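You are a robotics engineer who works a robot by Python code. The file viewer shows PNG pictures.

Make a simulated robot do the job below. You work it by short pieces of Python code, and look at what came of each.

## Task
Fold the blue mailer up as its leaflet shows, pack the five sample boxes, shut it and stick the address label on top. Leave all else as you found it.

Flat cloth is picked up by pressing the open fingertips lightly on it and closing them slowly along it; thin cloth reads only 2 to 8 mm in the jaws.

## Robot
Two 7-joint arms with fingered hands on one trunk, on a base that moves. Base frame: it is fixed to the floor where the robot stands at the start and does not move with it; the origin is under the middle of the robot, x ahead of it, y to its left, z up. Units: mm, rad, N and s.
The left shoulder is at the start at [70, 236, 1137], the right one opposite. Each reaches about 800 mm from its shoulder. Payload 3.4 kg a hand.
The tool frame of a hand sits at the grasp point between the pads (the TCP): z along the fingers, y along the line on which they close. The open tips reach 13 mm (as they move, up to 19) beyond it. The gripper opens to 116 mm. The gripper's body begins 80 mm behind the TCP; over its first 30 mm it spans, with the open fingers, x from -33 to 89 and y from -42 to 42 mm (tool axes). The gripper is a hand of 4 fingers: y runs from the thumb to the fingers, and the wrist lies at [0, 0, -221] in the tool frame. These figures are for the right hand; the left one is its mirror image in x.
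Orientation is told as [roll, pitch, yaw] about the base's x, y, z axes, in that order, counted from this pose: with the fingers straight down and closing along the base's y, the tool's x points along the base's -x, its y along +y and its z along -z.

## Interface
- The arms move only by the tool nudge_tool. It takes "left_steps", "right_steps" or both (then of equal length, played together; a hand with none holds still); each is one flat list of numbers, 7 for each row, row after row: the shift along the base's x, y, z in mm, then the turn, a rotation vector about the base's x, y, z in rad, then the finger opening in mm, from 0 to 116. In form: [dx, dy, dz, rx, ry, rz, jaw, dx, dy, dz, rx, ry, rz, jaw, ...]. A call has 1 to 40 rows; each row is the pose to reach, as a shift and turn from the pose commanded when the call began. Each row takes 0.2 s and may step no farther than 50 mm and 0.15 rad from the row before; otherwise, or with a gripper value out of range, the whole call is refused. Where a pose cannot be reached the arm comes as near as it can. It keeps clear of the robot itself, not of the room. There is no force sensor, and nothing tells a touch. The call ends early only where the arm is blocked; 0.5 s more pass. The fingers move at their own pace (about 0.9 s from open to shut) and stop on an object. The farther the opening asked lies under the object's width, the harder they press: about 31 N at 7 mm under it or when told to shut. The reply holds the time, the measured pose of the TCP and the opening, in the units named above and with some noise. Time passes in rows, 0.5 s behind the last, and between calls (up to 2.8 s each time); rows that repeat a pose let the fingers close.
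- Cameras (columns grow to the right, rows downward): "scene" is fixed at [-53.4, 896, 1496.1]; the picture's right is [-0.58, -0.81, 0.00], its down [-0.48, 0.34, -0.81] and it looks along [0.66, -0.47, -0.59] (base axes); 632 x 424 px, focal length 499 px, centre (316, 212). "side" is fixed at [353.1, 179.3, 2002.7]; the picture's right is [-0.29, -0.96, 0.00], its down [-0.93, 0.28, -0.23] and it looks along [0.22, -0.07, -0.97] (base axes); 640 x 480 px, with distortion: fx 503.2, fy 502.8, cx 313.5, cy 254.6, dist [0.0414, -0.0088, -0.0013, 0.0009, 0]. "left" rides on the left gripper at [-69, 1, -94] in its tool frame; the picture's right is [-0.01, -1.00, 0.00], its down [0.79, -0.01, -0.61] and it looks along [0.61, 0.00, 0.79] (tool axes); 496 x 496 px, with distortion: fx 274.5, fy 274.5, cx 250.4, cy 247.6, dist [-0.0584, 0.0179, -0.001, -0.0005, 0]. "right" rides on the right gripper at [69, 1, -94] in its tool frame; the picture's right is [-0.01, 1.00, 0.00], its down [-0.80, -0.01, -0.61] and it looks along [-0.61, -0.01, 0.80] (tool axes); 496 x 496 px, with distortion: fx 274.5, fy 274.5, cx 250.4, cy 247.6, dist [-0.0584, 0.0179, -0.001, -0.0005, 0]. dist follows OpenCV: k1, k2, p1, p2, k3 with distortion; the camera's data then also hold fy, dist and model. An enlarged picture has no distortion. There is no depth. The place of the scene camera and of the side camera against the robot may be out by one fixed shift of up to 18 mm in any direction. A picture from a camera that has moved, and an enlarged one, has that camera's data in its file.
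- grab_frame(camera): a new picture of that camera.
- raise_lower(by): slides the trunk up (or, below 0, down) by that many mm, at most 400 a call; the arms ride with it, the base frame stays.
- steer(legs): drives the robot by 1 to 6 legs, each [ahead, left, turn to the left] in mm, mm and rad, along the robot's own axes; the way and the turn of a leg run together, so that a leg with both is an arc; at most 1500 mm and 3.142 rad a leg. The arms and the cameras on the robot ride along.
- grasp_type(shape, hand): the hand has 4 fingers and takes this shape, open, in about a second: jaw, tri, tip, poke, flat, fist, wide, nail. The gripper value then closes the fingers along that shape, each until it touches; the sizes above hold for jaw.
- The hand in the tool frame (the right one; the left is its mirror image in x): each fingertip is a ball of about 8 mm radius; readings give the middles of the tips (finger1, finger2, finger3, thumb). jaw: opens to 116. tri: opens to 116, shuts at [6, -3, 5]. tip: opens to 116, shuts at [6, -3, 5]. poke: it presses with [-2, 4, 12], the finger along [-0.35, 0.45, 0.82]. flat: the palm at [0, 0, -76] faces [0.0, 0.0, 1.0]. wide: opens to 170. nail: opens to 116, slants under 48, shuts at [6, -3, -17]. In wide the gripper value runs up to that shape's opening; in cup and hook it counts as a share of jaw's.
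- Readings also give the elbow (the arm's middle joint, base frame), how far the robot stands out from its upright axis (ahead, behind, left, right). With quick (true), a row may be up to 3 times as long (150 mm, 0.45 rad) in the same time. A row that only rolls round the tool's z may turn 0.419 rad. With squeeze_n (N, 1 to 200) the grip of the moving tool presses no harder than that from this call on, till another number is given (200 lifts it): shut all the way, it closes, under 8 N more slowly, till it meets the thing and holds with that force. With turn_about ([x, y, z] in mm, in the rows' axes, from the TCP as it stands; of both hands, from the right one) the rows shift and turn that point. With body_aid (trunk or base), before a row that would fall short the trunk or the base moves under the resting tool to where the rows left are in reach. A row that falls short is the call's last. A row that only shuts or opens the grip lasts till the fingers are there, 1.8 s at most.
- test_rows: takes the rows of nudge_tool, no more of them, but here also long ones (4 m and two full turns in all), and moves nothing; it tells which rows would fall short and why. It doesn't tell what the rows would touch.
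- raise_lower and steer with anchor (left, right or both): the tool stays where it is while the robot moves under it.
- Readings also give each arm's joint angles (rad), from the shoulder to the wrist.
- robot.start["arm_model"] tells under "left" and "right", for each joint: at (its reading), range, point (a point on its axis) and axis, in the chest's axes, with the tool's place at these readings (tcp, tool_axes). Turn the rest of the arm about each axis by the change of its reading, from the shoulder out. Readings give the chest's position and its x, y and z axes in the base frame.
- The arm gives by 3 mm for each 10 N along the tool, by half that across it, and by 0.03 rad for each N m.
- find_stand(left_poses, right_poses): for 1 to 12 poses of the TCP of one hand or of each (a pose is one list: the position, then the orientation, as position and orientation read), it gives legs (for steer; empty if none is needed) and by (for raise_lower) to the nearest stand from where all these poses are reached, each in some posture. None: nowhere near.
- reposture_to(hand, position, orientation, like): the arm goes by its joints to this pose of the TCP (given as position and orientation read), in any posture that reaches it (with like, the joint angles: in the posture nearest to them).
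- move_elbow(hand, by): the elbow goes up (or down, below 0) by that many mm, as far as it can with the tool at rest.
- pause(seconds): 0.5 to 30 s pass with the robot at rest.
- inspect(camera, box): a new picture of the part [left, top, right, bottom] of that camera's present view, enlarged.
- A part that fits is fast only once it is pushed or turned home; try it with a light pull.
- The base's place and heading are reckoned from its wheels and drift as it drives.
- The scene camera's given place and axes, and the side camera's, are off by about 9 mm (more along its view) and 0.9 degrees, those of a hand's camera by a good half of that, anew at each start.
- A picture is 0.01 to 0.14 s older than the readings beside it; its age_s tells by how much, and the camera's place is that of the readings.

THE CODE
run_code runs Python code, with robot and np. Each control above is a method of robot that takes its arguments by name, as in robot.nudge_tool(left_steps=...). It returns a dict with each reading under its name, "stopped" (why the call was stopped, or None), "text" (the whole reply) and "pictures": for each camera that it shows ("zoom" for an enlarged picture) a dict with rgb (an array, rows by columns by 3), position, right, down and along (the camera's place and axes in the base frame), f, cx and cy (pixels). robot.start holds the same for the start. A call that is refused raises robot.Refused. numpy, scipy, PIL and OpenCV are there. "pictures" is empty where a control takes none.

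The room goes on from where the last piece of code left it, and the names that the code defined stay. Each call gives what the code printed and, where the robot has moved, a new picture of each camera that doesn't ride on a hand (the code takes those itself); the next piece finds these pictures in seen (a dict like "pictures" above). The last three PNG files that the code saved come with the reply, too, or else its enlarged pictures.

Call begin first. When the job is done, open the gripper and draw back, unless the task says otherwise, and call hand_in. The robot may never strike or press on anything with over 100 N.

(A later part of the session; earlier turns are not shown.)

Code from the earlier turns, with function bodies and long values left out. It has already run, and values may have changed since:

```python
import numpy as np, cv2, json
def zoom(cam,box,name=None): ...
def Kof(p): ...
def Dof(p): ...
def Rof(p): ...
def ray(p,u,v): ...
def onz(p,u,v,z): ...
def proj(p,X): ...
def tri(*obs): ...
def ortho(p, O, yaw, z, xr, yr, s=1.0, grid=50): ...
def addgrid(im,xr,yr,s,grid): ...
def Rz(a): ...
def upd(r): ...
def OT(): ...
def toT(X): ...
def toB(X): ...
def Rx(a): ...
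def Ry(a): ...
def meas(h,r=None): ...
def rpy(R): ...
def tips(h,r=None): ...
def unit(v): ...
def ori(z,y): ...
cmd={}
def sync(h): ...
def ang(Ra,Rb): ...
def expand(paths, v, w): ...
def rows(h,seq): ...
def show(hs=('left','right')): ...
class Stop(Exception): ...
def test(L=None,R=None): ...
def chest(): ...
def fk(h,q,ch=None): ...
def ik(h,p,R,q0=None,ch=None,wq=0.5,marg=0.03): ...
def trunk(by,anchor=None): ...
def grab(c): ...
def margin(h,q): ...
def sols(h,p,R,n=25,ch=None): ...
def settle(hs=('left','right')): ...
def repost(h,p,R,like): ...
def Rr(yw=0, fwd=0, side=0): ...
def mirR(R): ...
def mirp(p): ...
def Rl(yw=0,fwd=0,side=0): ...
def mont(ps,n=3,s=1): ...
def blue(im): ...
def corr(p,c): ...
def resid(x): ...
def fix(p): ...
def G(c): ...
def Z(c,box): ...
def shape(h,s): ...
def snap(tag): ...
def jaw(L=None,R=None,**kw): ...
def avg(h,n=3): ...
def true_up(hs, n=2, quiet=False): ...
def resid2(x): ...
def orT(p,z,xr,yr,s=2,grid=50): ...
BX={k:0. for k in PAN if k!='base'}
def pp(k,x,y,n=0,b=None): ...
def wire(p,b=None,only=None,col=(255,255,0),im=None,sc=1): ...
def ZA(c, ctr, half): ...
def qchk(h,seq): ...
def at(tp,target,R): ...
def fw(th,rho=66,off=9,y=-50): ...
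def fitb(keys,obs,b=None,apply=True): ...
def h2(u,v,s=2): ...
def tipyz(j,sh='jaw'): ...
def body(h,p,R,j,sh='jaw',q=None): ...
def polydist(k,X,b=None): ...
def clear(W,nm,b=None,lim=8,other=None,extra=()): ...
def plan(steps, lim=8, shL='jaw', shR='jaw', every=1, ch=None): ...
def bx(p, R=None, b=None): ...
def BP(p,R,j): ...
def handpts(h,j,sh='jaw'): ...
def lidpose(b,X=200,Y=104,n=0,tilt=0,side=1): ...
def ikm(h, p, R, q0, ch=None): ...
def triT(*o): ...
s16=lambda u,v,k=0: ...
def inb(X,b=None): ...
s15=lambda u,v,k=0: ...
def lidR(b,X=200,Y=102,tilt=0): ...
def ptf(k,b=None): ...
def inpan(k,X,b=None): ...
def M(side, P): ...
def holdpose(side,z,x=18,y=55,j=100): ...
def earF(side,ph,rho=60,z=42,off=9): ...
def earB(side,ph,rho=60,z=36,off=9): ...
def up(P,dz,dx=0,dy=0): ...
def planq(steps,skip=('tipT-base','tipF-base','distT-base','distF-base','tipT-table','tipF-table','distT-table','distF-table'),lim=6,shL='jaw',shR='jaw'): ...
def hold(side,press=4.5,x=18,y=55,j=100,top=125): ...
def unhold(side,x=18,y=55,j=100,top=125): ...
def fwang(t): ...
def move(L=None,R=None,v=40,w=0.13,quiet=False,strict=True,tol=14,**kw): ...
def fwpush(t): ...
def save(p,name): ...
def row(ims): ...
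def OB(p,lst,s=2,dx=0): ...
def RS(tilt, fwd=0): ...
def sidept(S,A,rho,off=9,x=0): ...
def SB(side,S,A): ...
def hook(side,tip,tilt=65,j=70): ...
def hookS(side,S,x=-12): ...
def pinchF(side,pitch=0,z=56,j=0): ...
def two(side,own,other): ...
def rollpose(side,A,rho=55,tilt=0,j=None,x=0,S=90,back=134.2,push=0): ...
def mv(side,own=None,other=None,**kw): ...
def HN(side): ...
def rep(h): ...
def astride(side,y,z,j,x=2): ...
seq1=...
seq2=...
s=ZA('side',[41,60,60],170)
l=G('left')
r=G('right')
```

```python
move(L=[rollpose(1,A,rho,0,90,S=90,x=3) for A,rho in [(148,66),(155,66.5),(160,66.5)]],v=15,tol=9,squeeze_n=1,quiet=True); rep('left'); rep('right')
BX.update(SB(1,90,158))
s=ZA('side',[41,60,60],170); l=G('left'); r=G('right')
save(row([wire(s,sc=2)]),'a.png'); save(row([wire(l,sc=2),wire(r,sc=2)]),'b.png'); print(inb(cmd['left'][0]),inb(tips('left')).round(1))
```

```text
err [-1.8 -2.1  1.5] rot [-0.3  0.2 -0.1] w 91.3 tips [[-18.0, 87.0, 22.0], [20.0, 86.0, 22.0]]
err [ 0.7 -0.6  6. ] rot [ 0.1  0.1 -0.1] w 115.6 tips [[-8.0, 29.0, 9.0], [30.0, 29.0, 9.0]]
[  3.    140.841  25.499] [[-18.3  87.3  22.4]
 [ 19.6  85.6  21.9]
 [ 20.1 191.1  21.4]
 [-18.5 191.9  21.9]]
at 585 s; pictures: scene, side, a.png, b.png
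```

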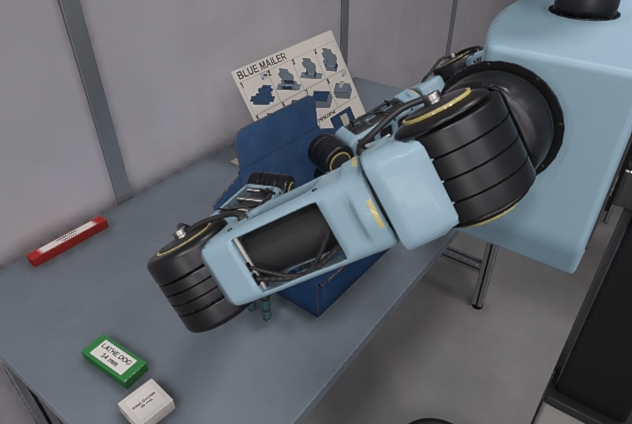

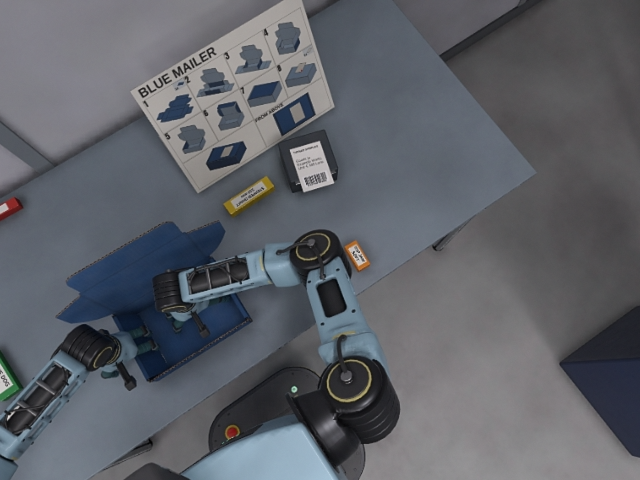

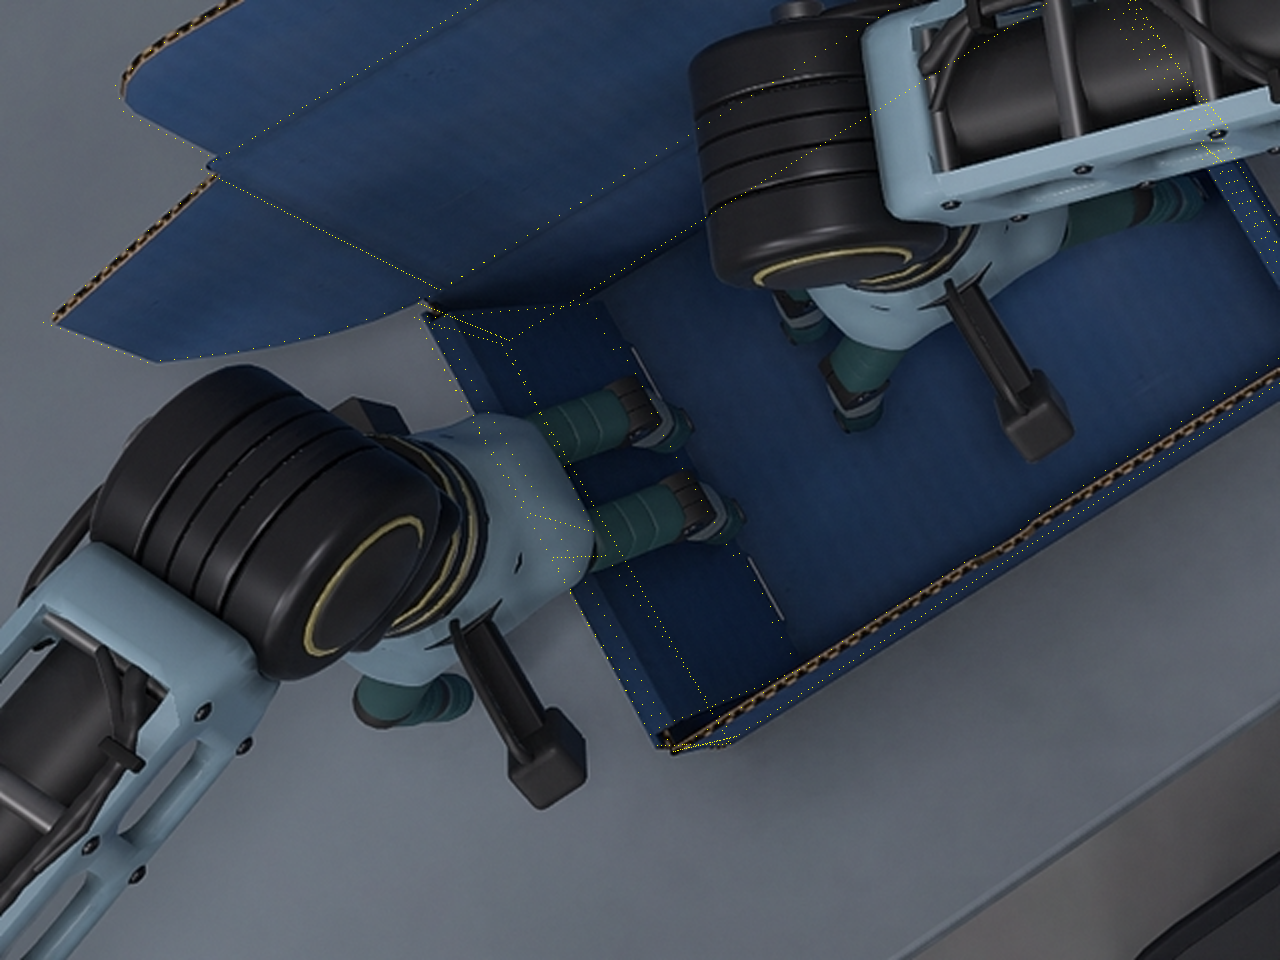

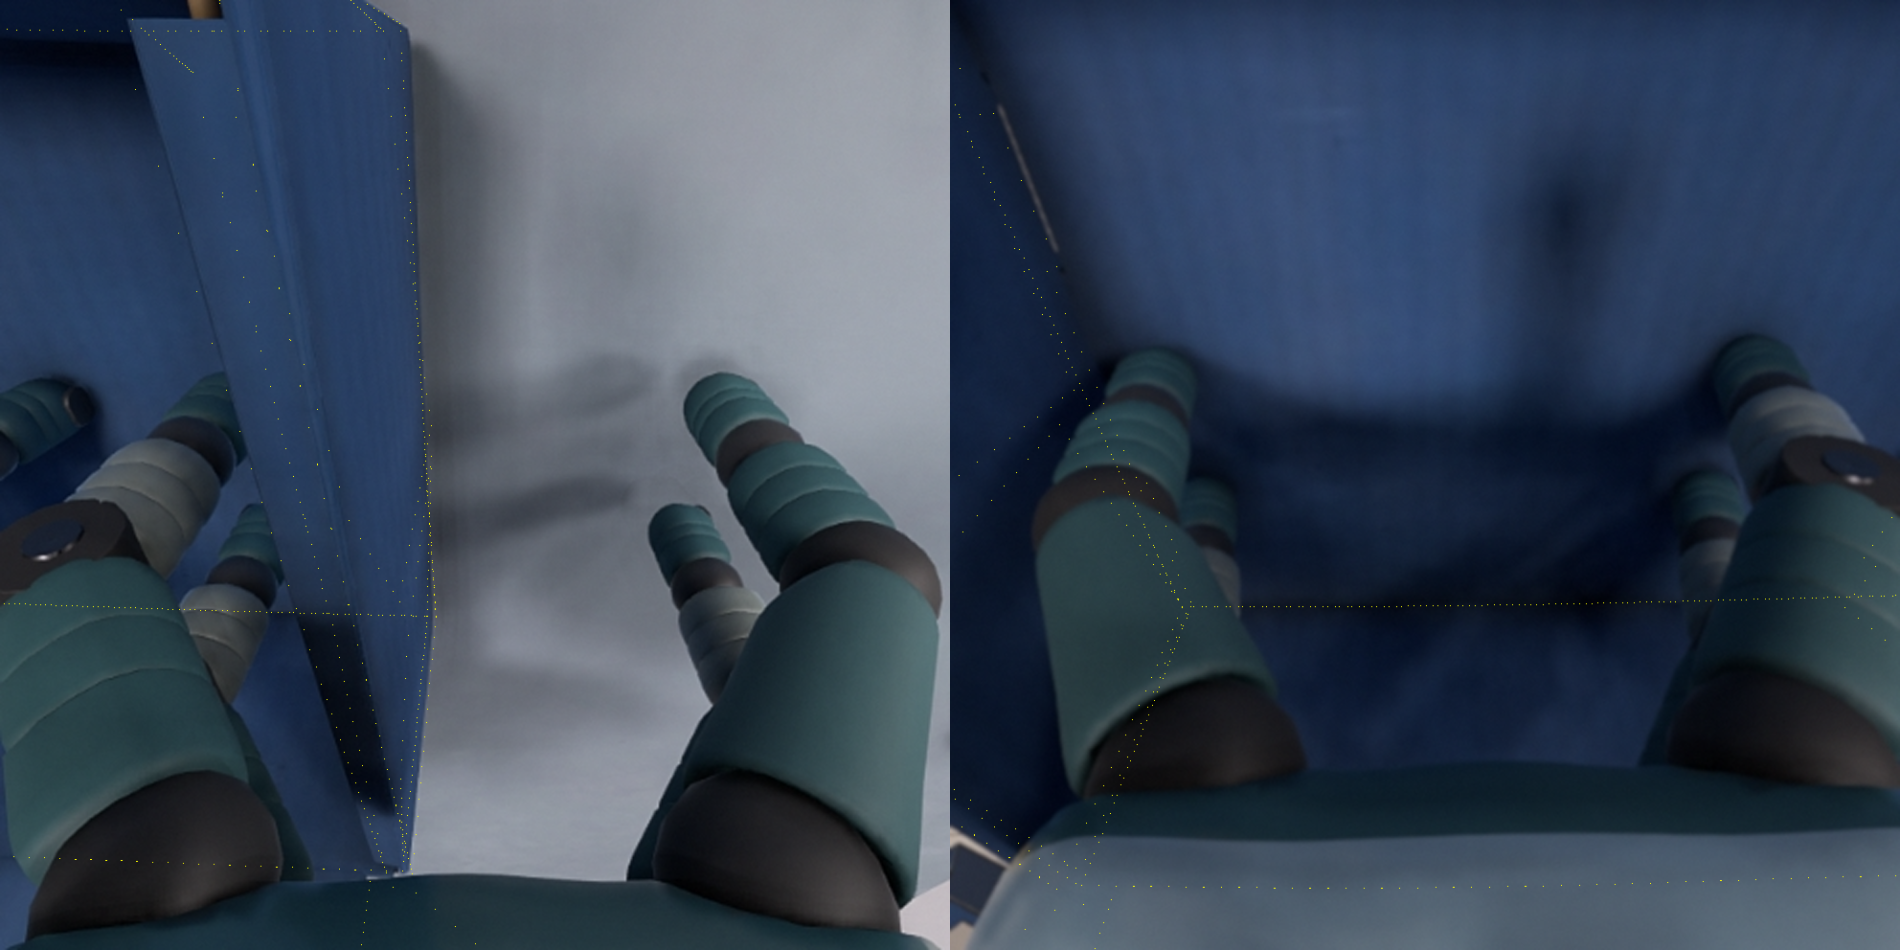

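```python
move(L=[astride(1,y,z,j,x=3) for y,z,j in [(140.5,20.5,60),(140,20,20),(139,19.5,0),(137,19,0),(134,19,0),(130,18.5,0),(126,18.5,0),(124,18.5,0),(124,18.5,0),(124,18.5,0)]],v=40,tol=14,squeeze_n=200,quiet=True); rep('left'); rep('right')
for i in range(2):
    upd(robot.pause(seconds=1.0)); rep('left')
BX.update(SB(1,90,180))
s=ZA('side',[41,60,60],170); l=G('left'); r=G('right')
save(row([wire(s,sc=2)]),'a.png'); save(row([wire(l,sc=2),wire(r,sc=2)]),'b.png'); print(inb(cmd['left'][0]),inb(tips('left')).round(1))
```

```text
err [-1.5  4.1 -0.6] rot [0.1 0.2 0.2] w 19.6 tips [[-17.0, 118.0, 21.0], [20.0, 117.0, 20.0]]
err [ 0.3 -2.   4.1] rot [ 0.1  0.3 -0.1] w 115.9 tips [[-8.0, 29.0, 9.0], [30.0, 31.0, 9.0]]
err [-1.5  4.  -0.6] rot [0.1 0.2 0.1] w 19.6 tips [[-17.0, 118.0, 21.0], [20.0, 116.0, 20.0]]
err [-1.5  4.  -0.6] rot [0.1 0.2 0.1] w 19.6 tips [[-17.0, 118.0, 21.0], [20.0, 116.0, 20.0]]
[  3.  124.   23.2] [[-16.9 117.9  20.6]
 [ 20.3 116.4  20.3]
 [ 20.4 134.9  22.1]
 [-17.1 136.7  22.2]]
at 592 s; pictures: scene, side, a.png, b.png
```

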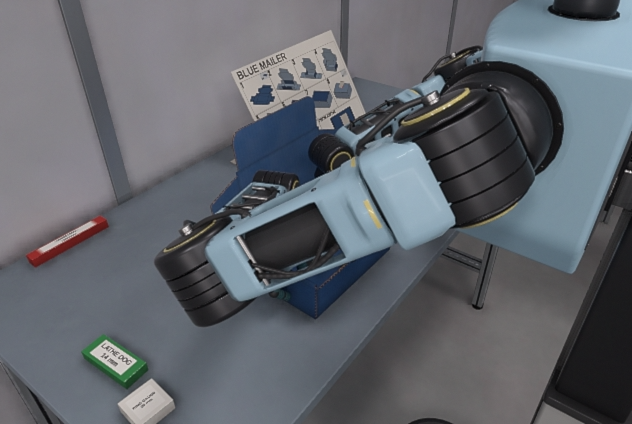

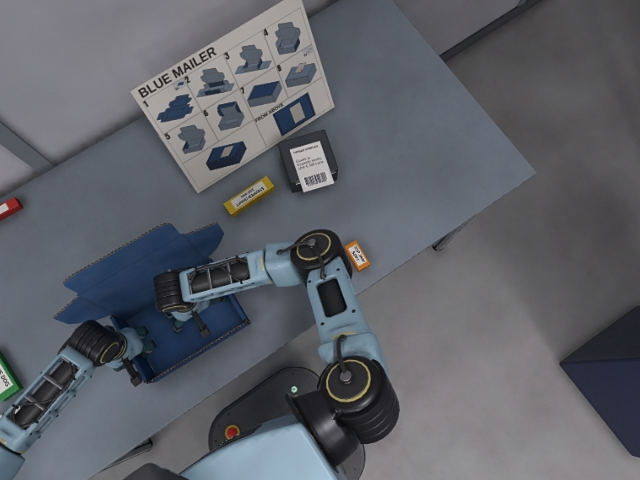

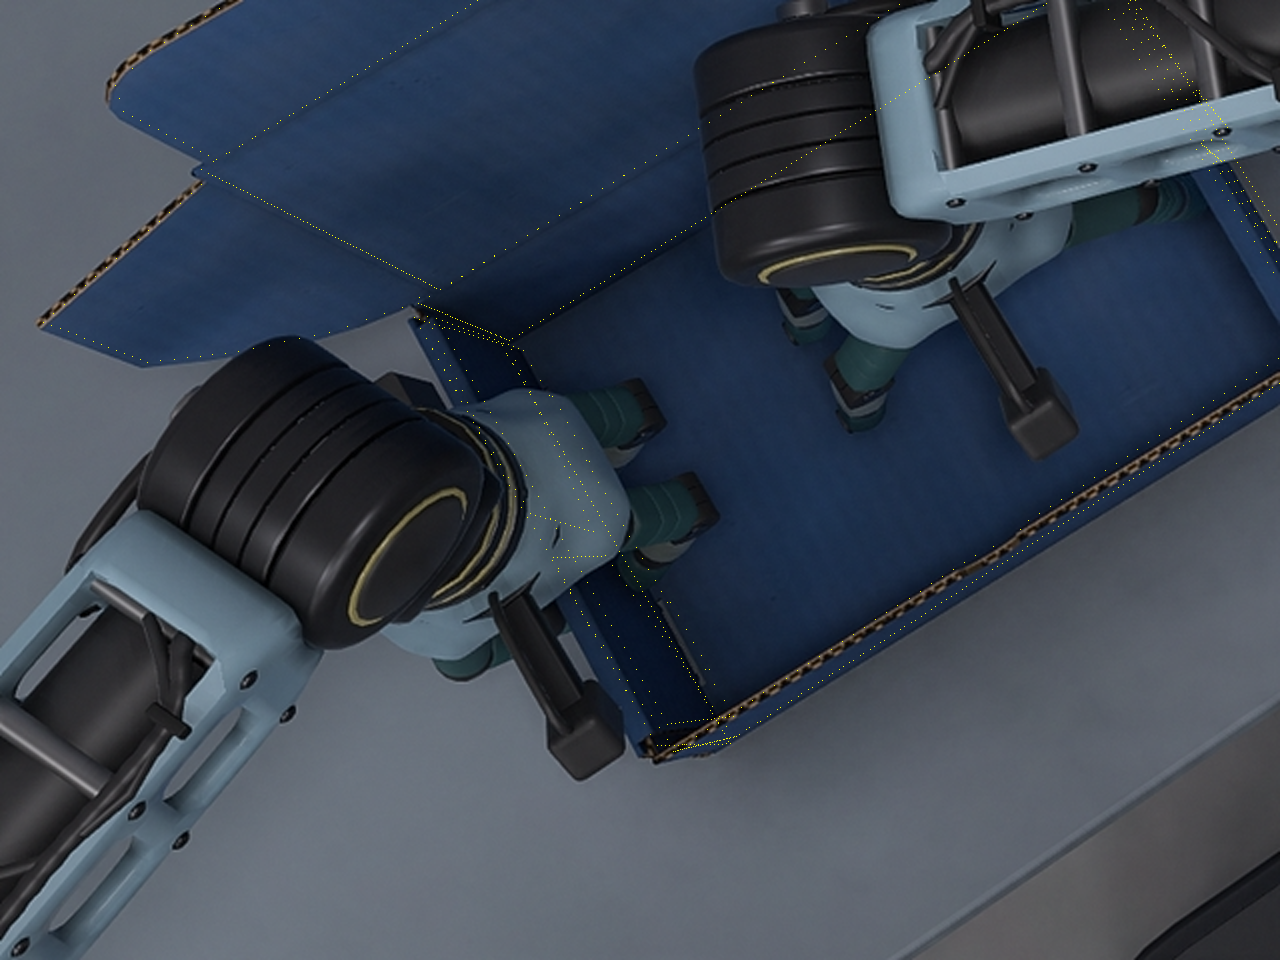

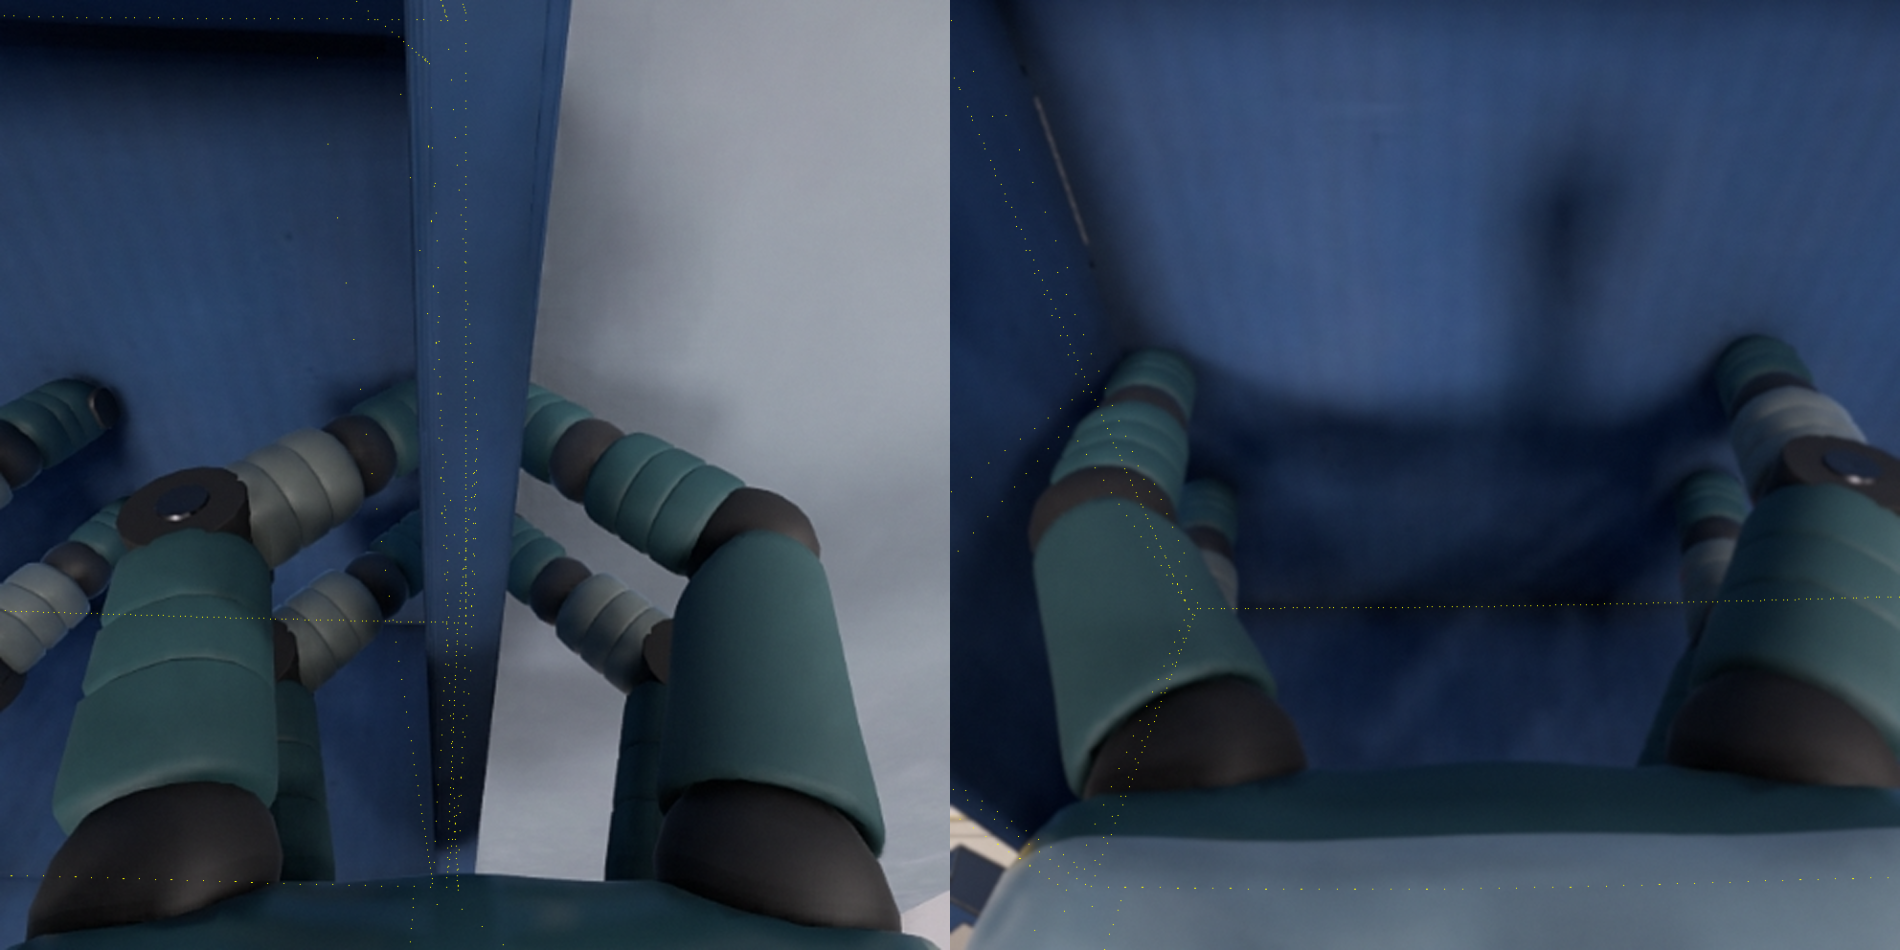

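```python
move(L=[astride(1,127,19,45,x=3)]*3+[astride(1,127,22,45,x=3)],v=30,quiet=True); rep('left')
move(L=[astride(1,127,105,45,x=3)],v=30,quiet=True); rep('left')
move(L=[astride(1,190,115,45,x=3)],v=40,quiet=True)
s=ZA('side',[41,60,60],170); l=G('left'); r=G('right')
save(row([wire(s,sc=2)]),'a.png'); save(row([wire(l,sc=2),wire(r,sc=2)]),'b.png')
```

```text
err [-1.3  2.1  0.5] rot [-0.1  0.2 -0. ] w 45.1 tips [[-18.0, 99.0, 24.0], [21.0, 100.0, 23.0]]
err [-1.8 -0.3 -1.4] rot [-0.2  0.2 -0. ] w 45.1 tips [[-18.0, 97.0, 105.0], [20.0, 97.0, 105.0]]
at 596 s; pictures: scene, side, a.png, b.png
```

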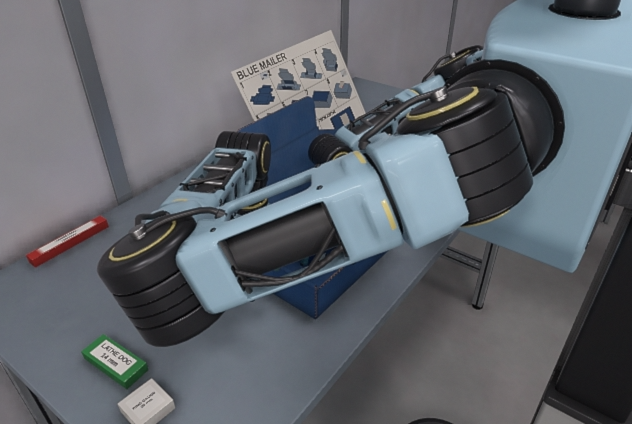

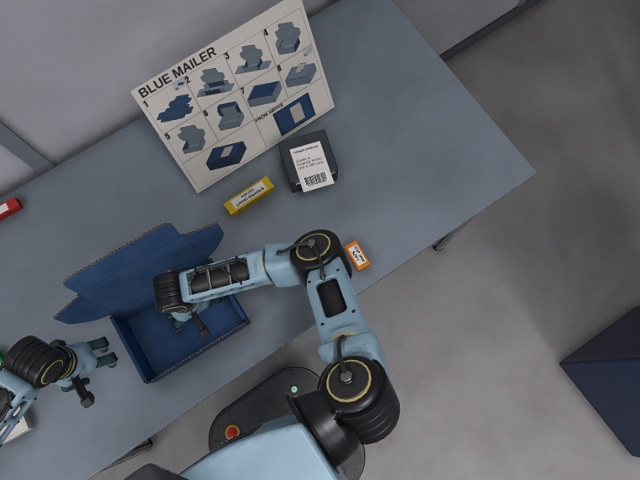

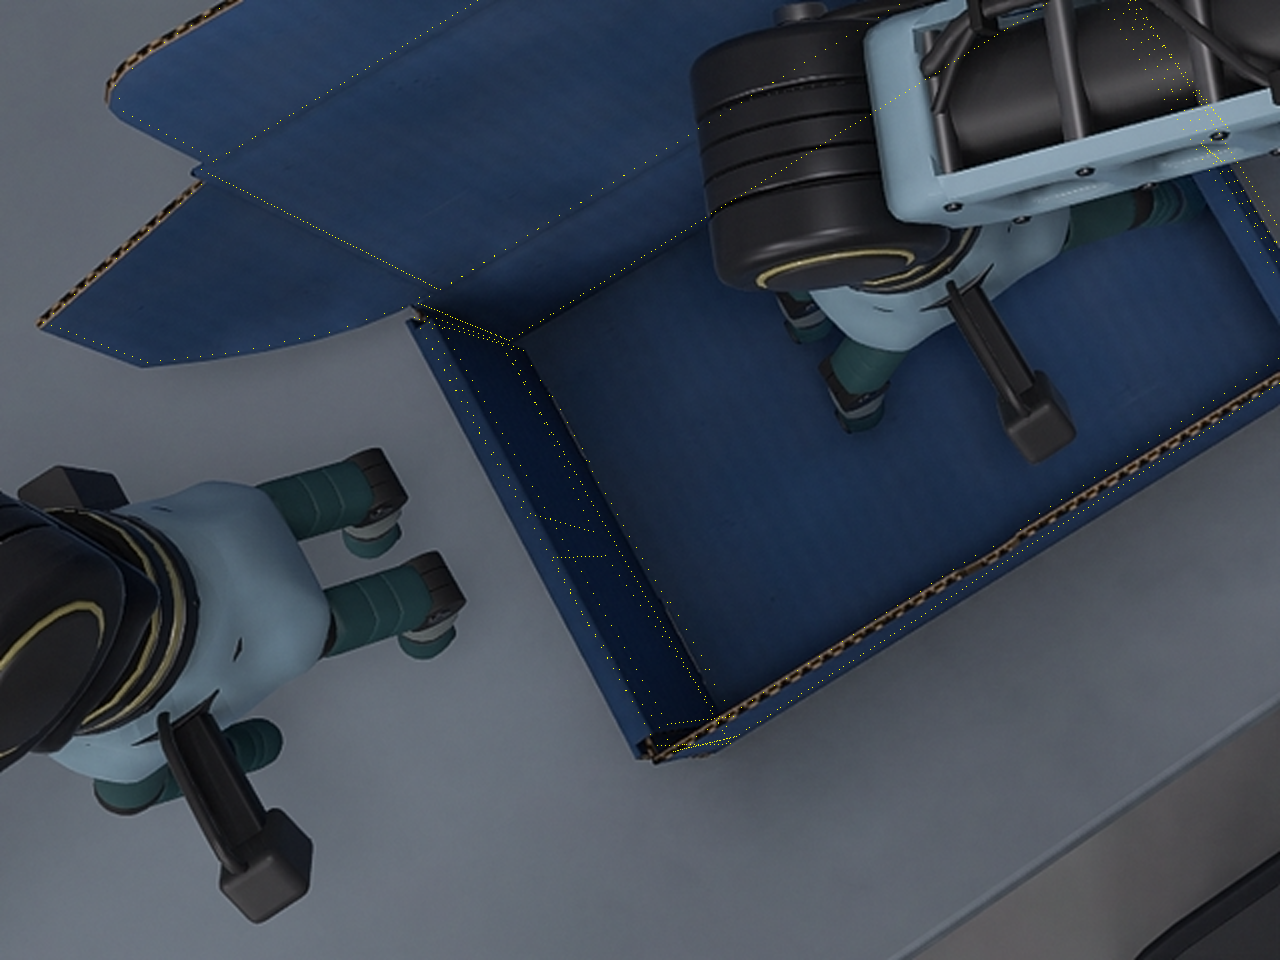

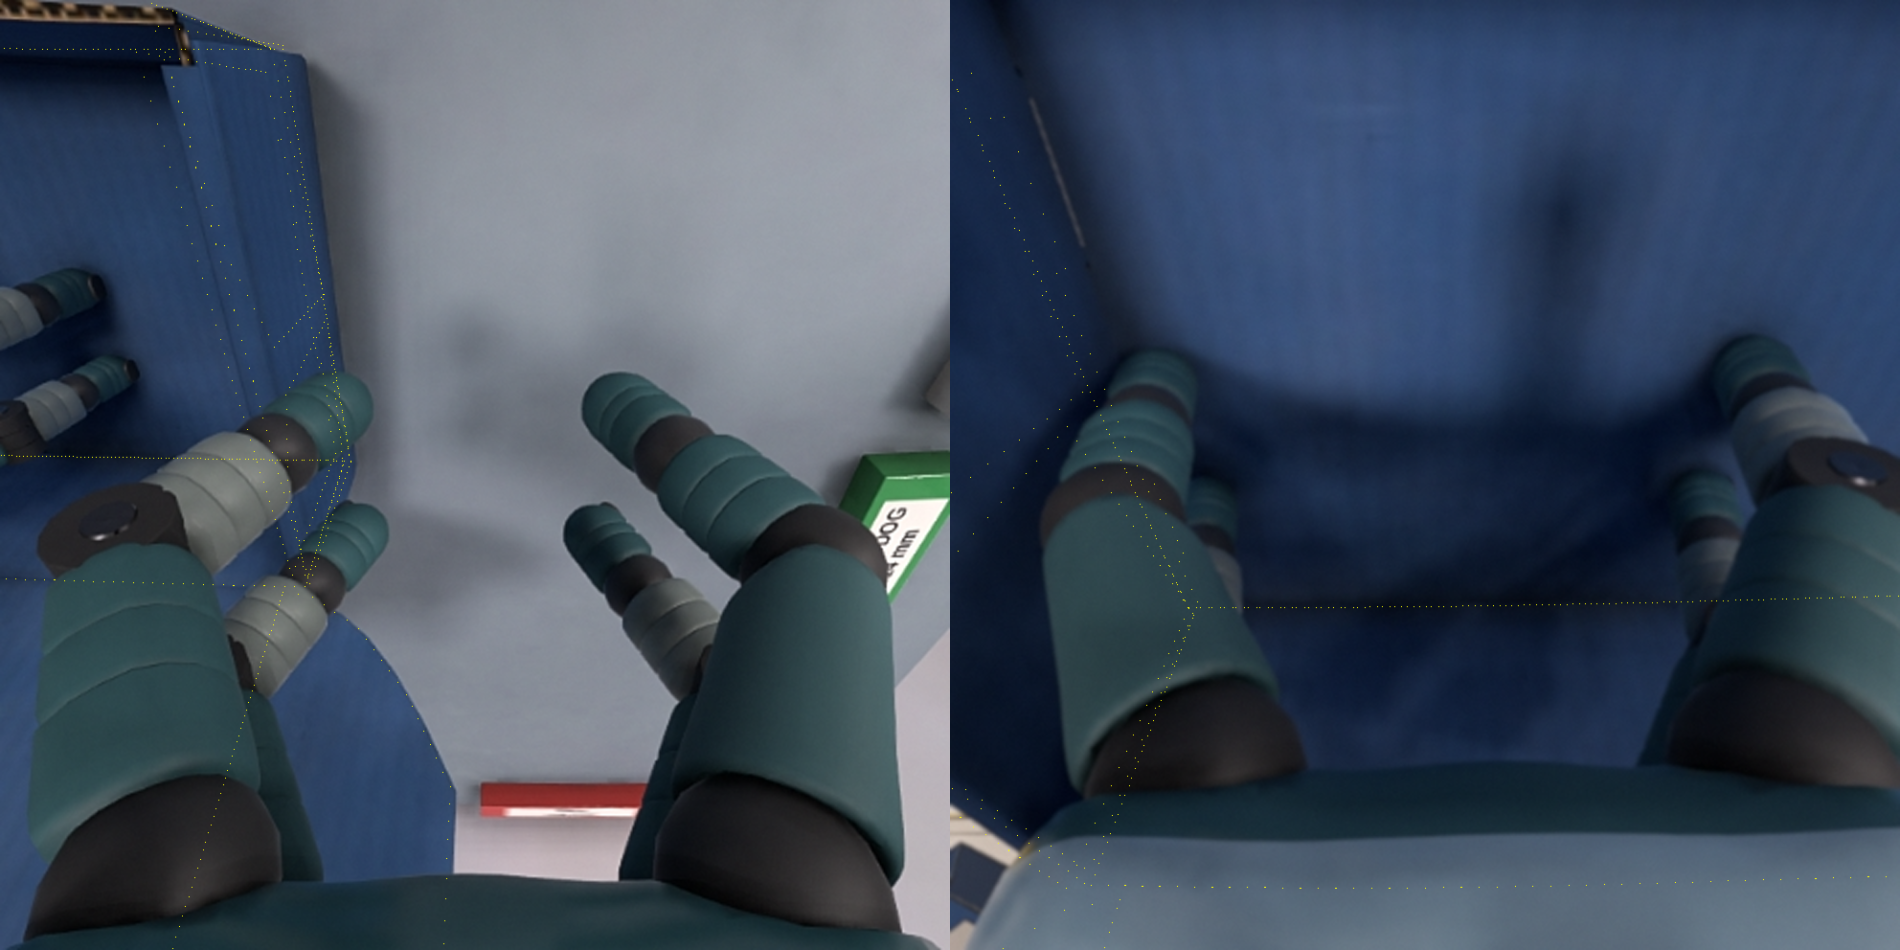

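```python
move(R=[holdpose(-1,25,10,33,116)],v=20,quiet=True)
move(R=[holdpose(-1,30,0,10,60),holdpose(-1,110,0,10,60)],v=35,quiet=True)
move(R=[holdpose(-1,115,0,230,60)],v=45,quiet=True)
s=ZA('side',[41,-30,80],215); l=G('left'); r=G('right')
save(row([wire(s,sc=2)]),'a.png'); save(row([wire(l,sc=2),wire(r,sc=2)]),'b.png')
```

```text
at 601 s; pictures: scene, side, a.png, b.png
```

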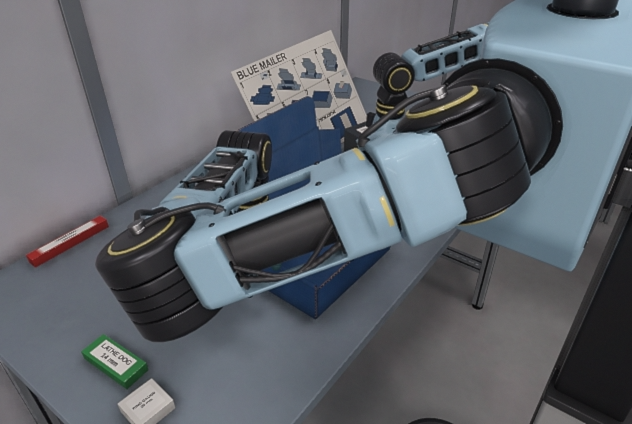

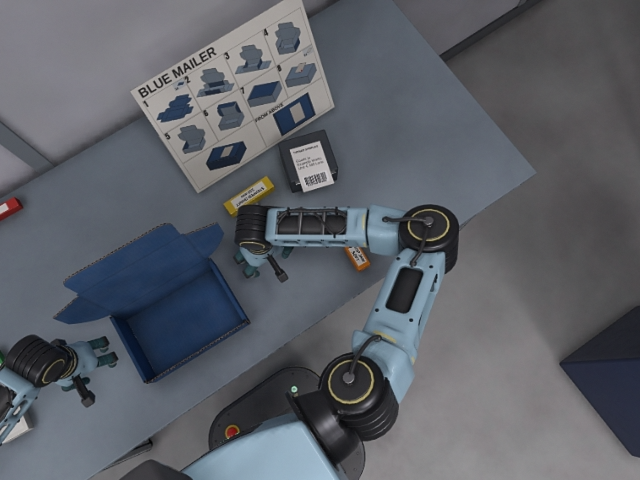

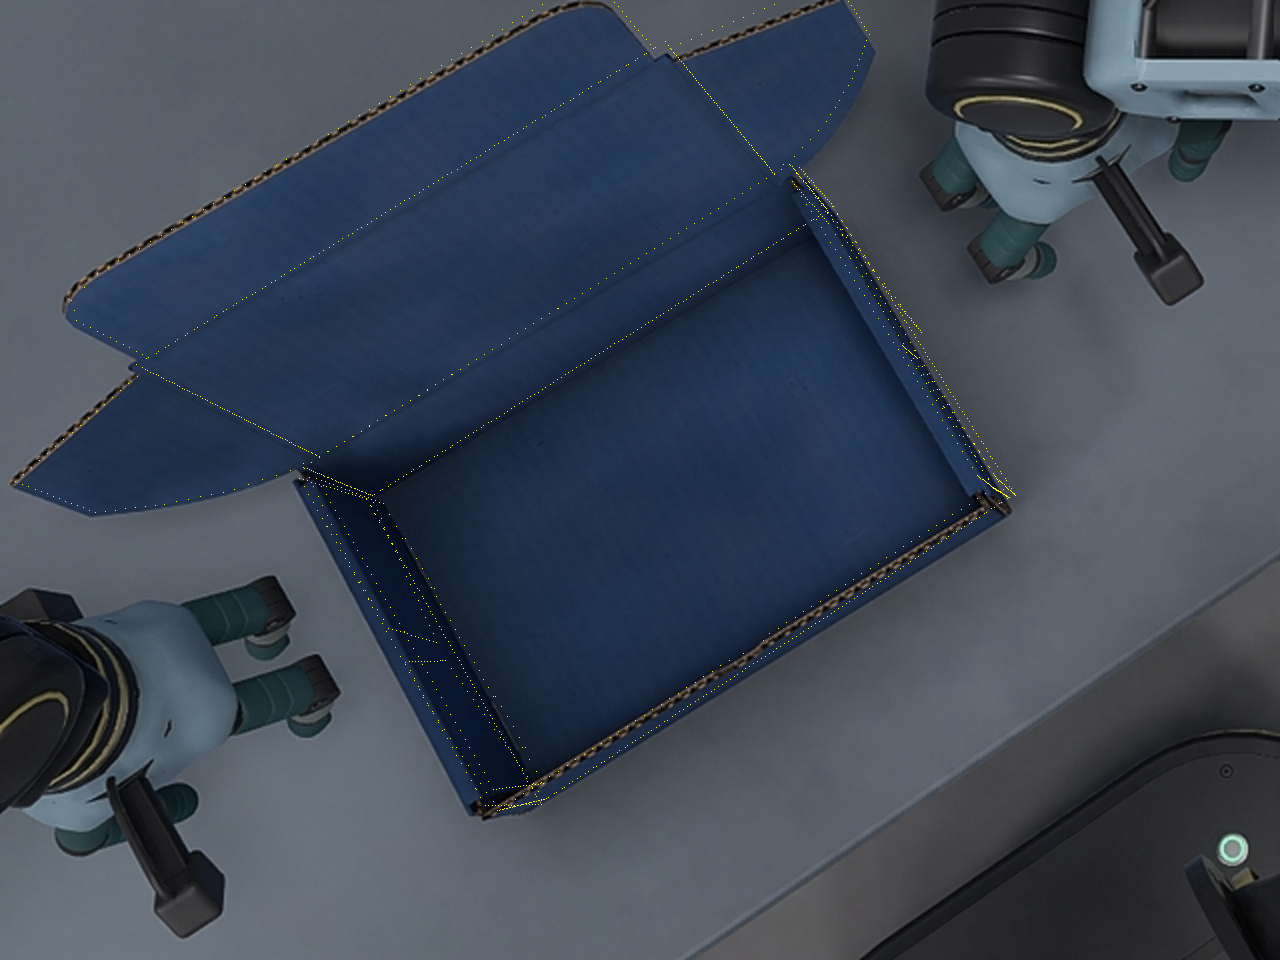

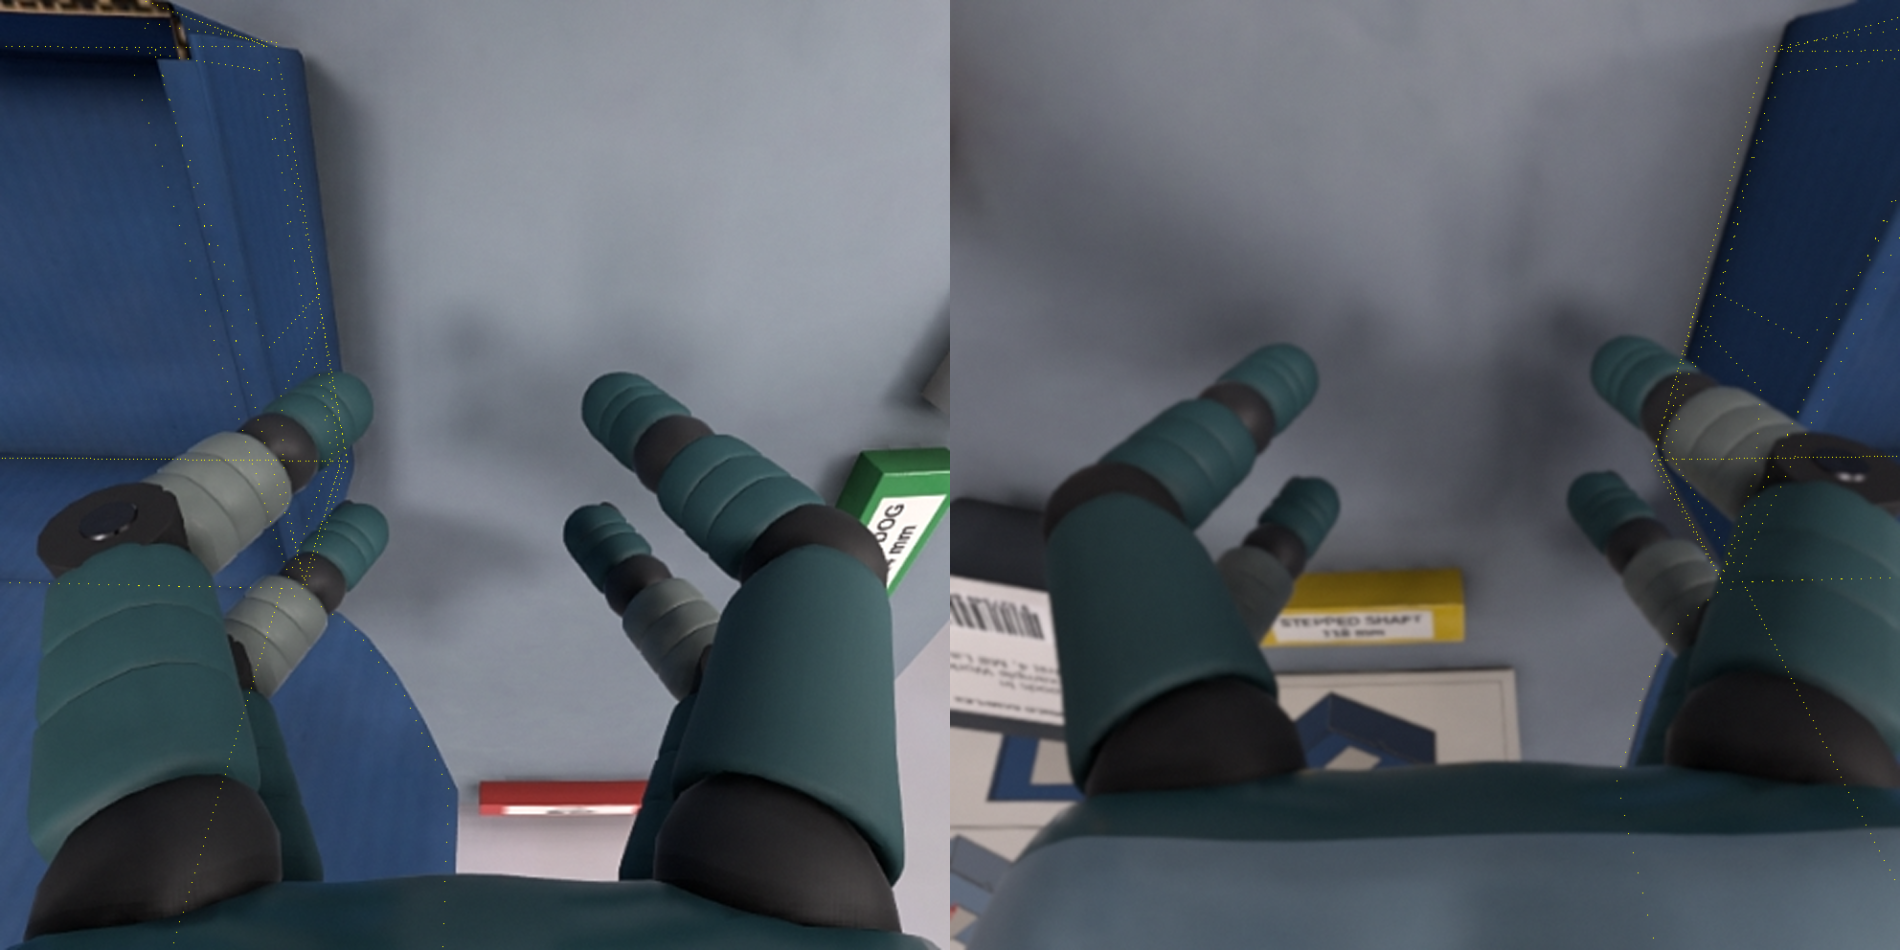

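```python
obs=OB(s,[(('F',-158,122),(484,816)),(('F',-158,-122),(1008,511)),(('B',158.5,122),(301,472)),(('B',158.5,-122),(795,180)),(('L',316.5,114),(131,367)),(('L',316.5,-114),(668,57)),(('Dl',287,182),(13,484)),(('Dl',228,182),(92,515)),(('Dr',228,-182),(874,51))])
fitb(['x','y','yaw','F','L'],obs)
save(row([wire(s,sc=2)]),'a.png')
lf=Z('side',[120,0,360,200]); save(cv2.resize(np.asarray(lf['rgb']),None,fx=2,fy=2,interpolation=cv2.INTER_CUBIC),'b.png')
```

```text
{'x': 36.8, 'y': -31.1, 'yaw': -2.0, 'F': 85.7, 'L': -3.6} resid mm [ 2.5  2.8 -6.7 -0.5  0.4  0.3 -0.  -0.5  1.6  0.3  0.8 -0.7 -0.2 -0.9  0.3 -0.5  0.9 -0.1]
at 601 s; pictures: a.png, b.png
```

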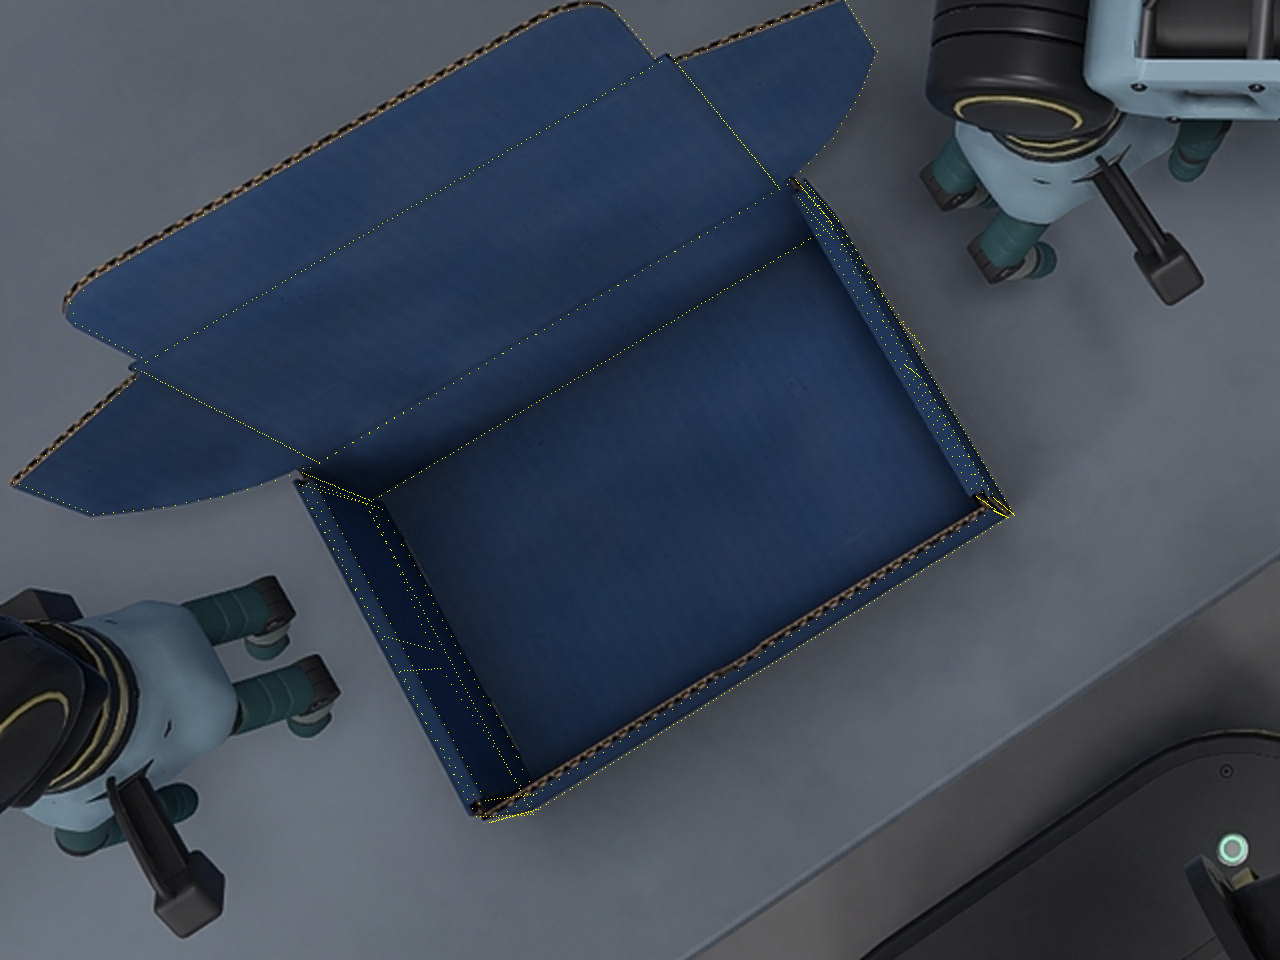

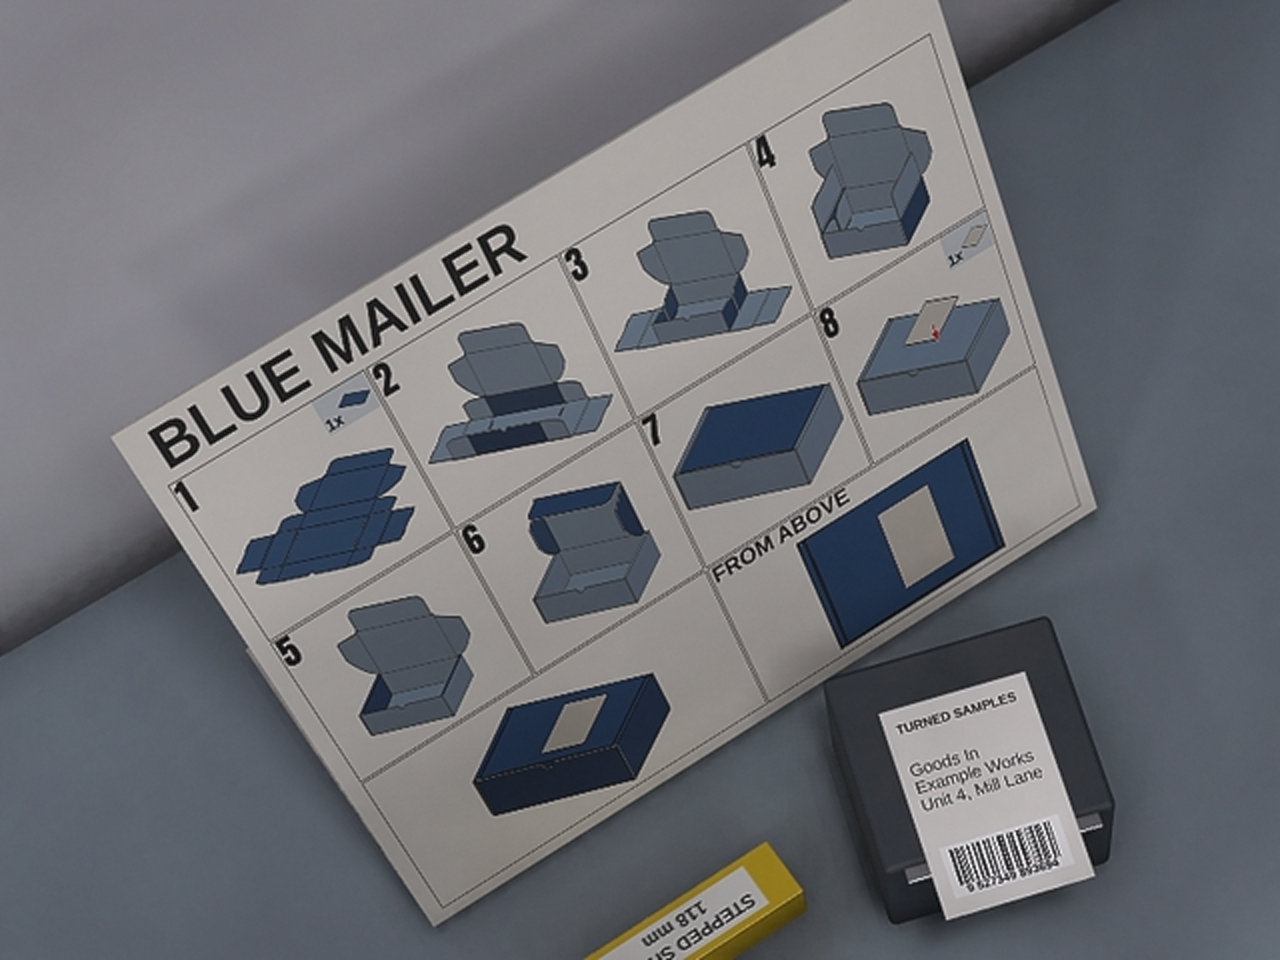

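```python
obs[1]=OB(s,[(('F',-158,-122),(986,505))])[0]
fitb(['x','y','yaw','F','L'],obs)
def tuckpose(T,j,Y=96,sc=39,side=1,b=None,flip=1):
    bb=dict(b or BX); bb['T']=T
    R,t=ptf('T',bb); ex,ey,ez=R.T
    z=-side*ey; Rt=ori(z,ez*flip)
    return (pp('T',316.5+sc,side*Y,0,bb)-Rt[:,2]*4.7,Rt,j)
for flip in (1,-1):
    P=tuckpose(0,30,flip=flip); print(flip,'cam dir',(-P[1][:,0]).round(2),P[0].round(0))
    planq([(tuckpose(0,40,Y=150,flip=flip),holdpose(-1,8,-40,10,116),None)]+[(tuckpose(T,0,flip=flip),None,{'T':T}) for T in (0,25,50,75,100,115)],lim=10)
```

```text
{'x': 36.8, 'y': -30.4, 'yaw': -2.0, 'F': 88.2, 'L': -3.6} resid mm [ 0.   0.   0.6 -0.4 -0.2  0.6 -0.5 -0.   1.   0.6  0.2 -0.4 -0.9 -0.6 -0.4 -0.2  0.4  0.3]
1 cam dir [-0.12  0.   -0.99] [150.  66. 273.]
0 l  e0 m0.07 q7 -2.9 {}
0 r  e0 m0.66 q7 -0.2 {}
1 l {'T': 0} e0 m0.12 q7 -2.9 {'tipT-T': -4.0, 'distT-T': 2.0, 'tipF-T': -4.0, 'distF-T': 2.0, 'cam-Dl': 1.0}
2 l {'T': 25} e55 m0.02 q7 -3.0 {'tipT-T': -4.0, 'distT-T': 2.0, 'tipF-T': -4.0, 'distF-T': 2.0, 'cam-Dl': 5.0}
3 l {'T': 50} e140 m0.02 q7 -3.0 {'tipT-T': -4.0, 'distT-T': 2.0, 'tipF-T': -4.0, 'distF-T': 2.0}
4 l {'T': 75} e0 m0.95 q7 -1.6 {'tipT-T': -4.0, 'distT-T': 2.0, 'tipF-T': -4.0, 'distF-T': 2.0}
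5 l {'T': 100} e0 m0.92 q7 -2.1 {'tipF-L': 10.0, 'distF-L': 7.0, 'tipT-T': -4.0, 'distT-T': 2.0, 'tipF-T': -4.0, 'distF-T': 2.0, 'distF-Dl': 2.0, 'proxF-Dl': 2.0}
6 l {'T': 115} e0 m0.67 q7 -2.3 {'tipF-L': 7.0, 'distF-L': 1.0, 'tipT-T': -4.0, 'distT-T': 2.0, 'tipF-T': -4.0, 'distF-T': 2.0, 'distF-Dl': -8.0, 'proxF-Dl': -9.0}
-1 cam dir [ 0.12 -0.    0.99] [150.  66. 273.]
0 l  e0 m0.55 q7 0.1 {}
0 r  e0 m0.66 q7 -0.2 {}
1 l {'T': 0} e0 m0.62 q7 0.1 {'tipT-T': -4.0, 'distT-T': 2.0, 'tipF-T': -4.0, 'distF-T': 2.0}
2 l {'T': 25} e0 m0.67 q7 -0.3 {'tipT-T': -4.0, 'distT-T': 2.0, 'tipF-T': -4.0, 'distF-T': 2.0}
3 l {'T': 50} e0 m0.65 q7 -0.7 {'tipT-T': -4.0, 'distT-T': 2.0, 'tipF-T': -4.0, 'distF-T': 2.0}
4 l {'T': 75} e0 m0.62 q7 -1.1 {'tipT-T': -4.0, 'distT-T': 2.0, 'tipF-T': -4.0, 'distF-T': 2.0}
5 l {'T': 100} e0 m0.60 q7 -1.6 {'tipT-L': 10.0, 'distT-L': 7.0, 'tipT-T': -4.0, 'distT-T': 2.0, 'tipF-T': -4.0, 'distF-T': 2.0, 'distT-Dl': 2.0, 'proxT-Dl': 2.0}
6 l {'T': 115} e0 m0.60 q7 -1.9 {'tipT-L': 7.0, 'distT-L': 1.0, 'tipT-T': -4.0, 'distT-T': 2.0, 'tipF-T': -4.0, 'distF-T': 2.0, 'distT-Dl': -8.0, 'proxT-Dl': -9.0}
at 601 s; pictures: none, as the robot has not moved
```

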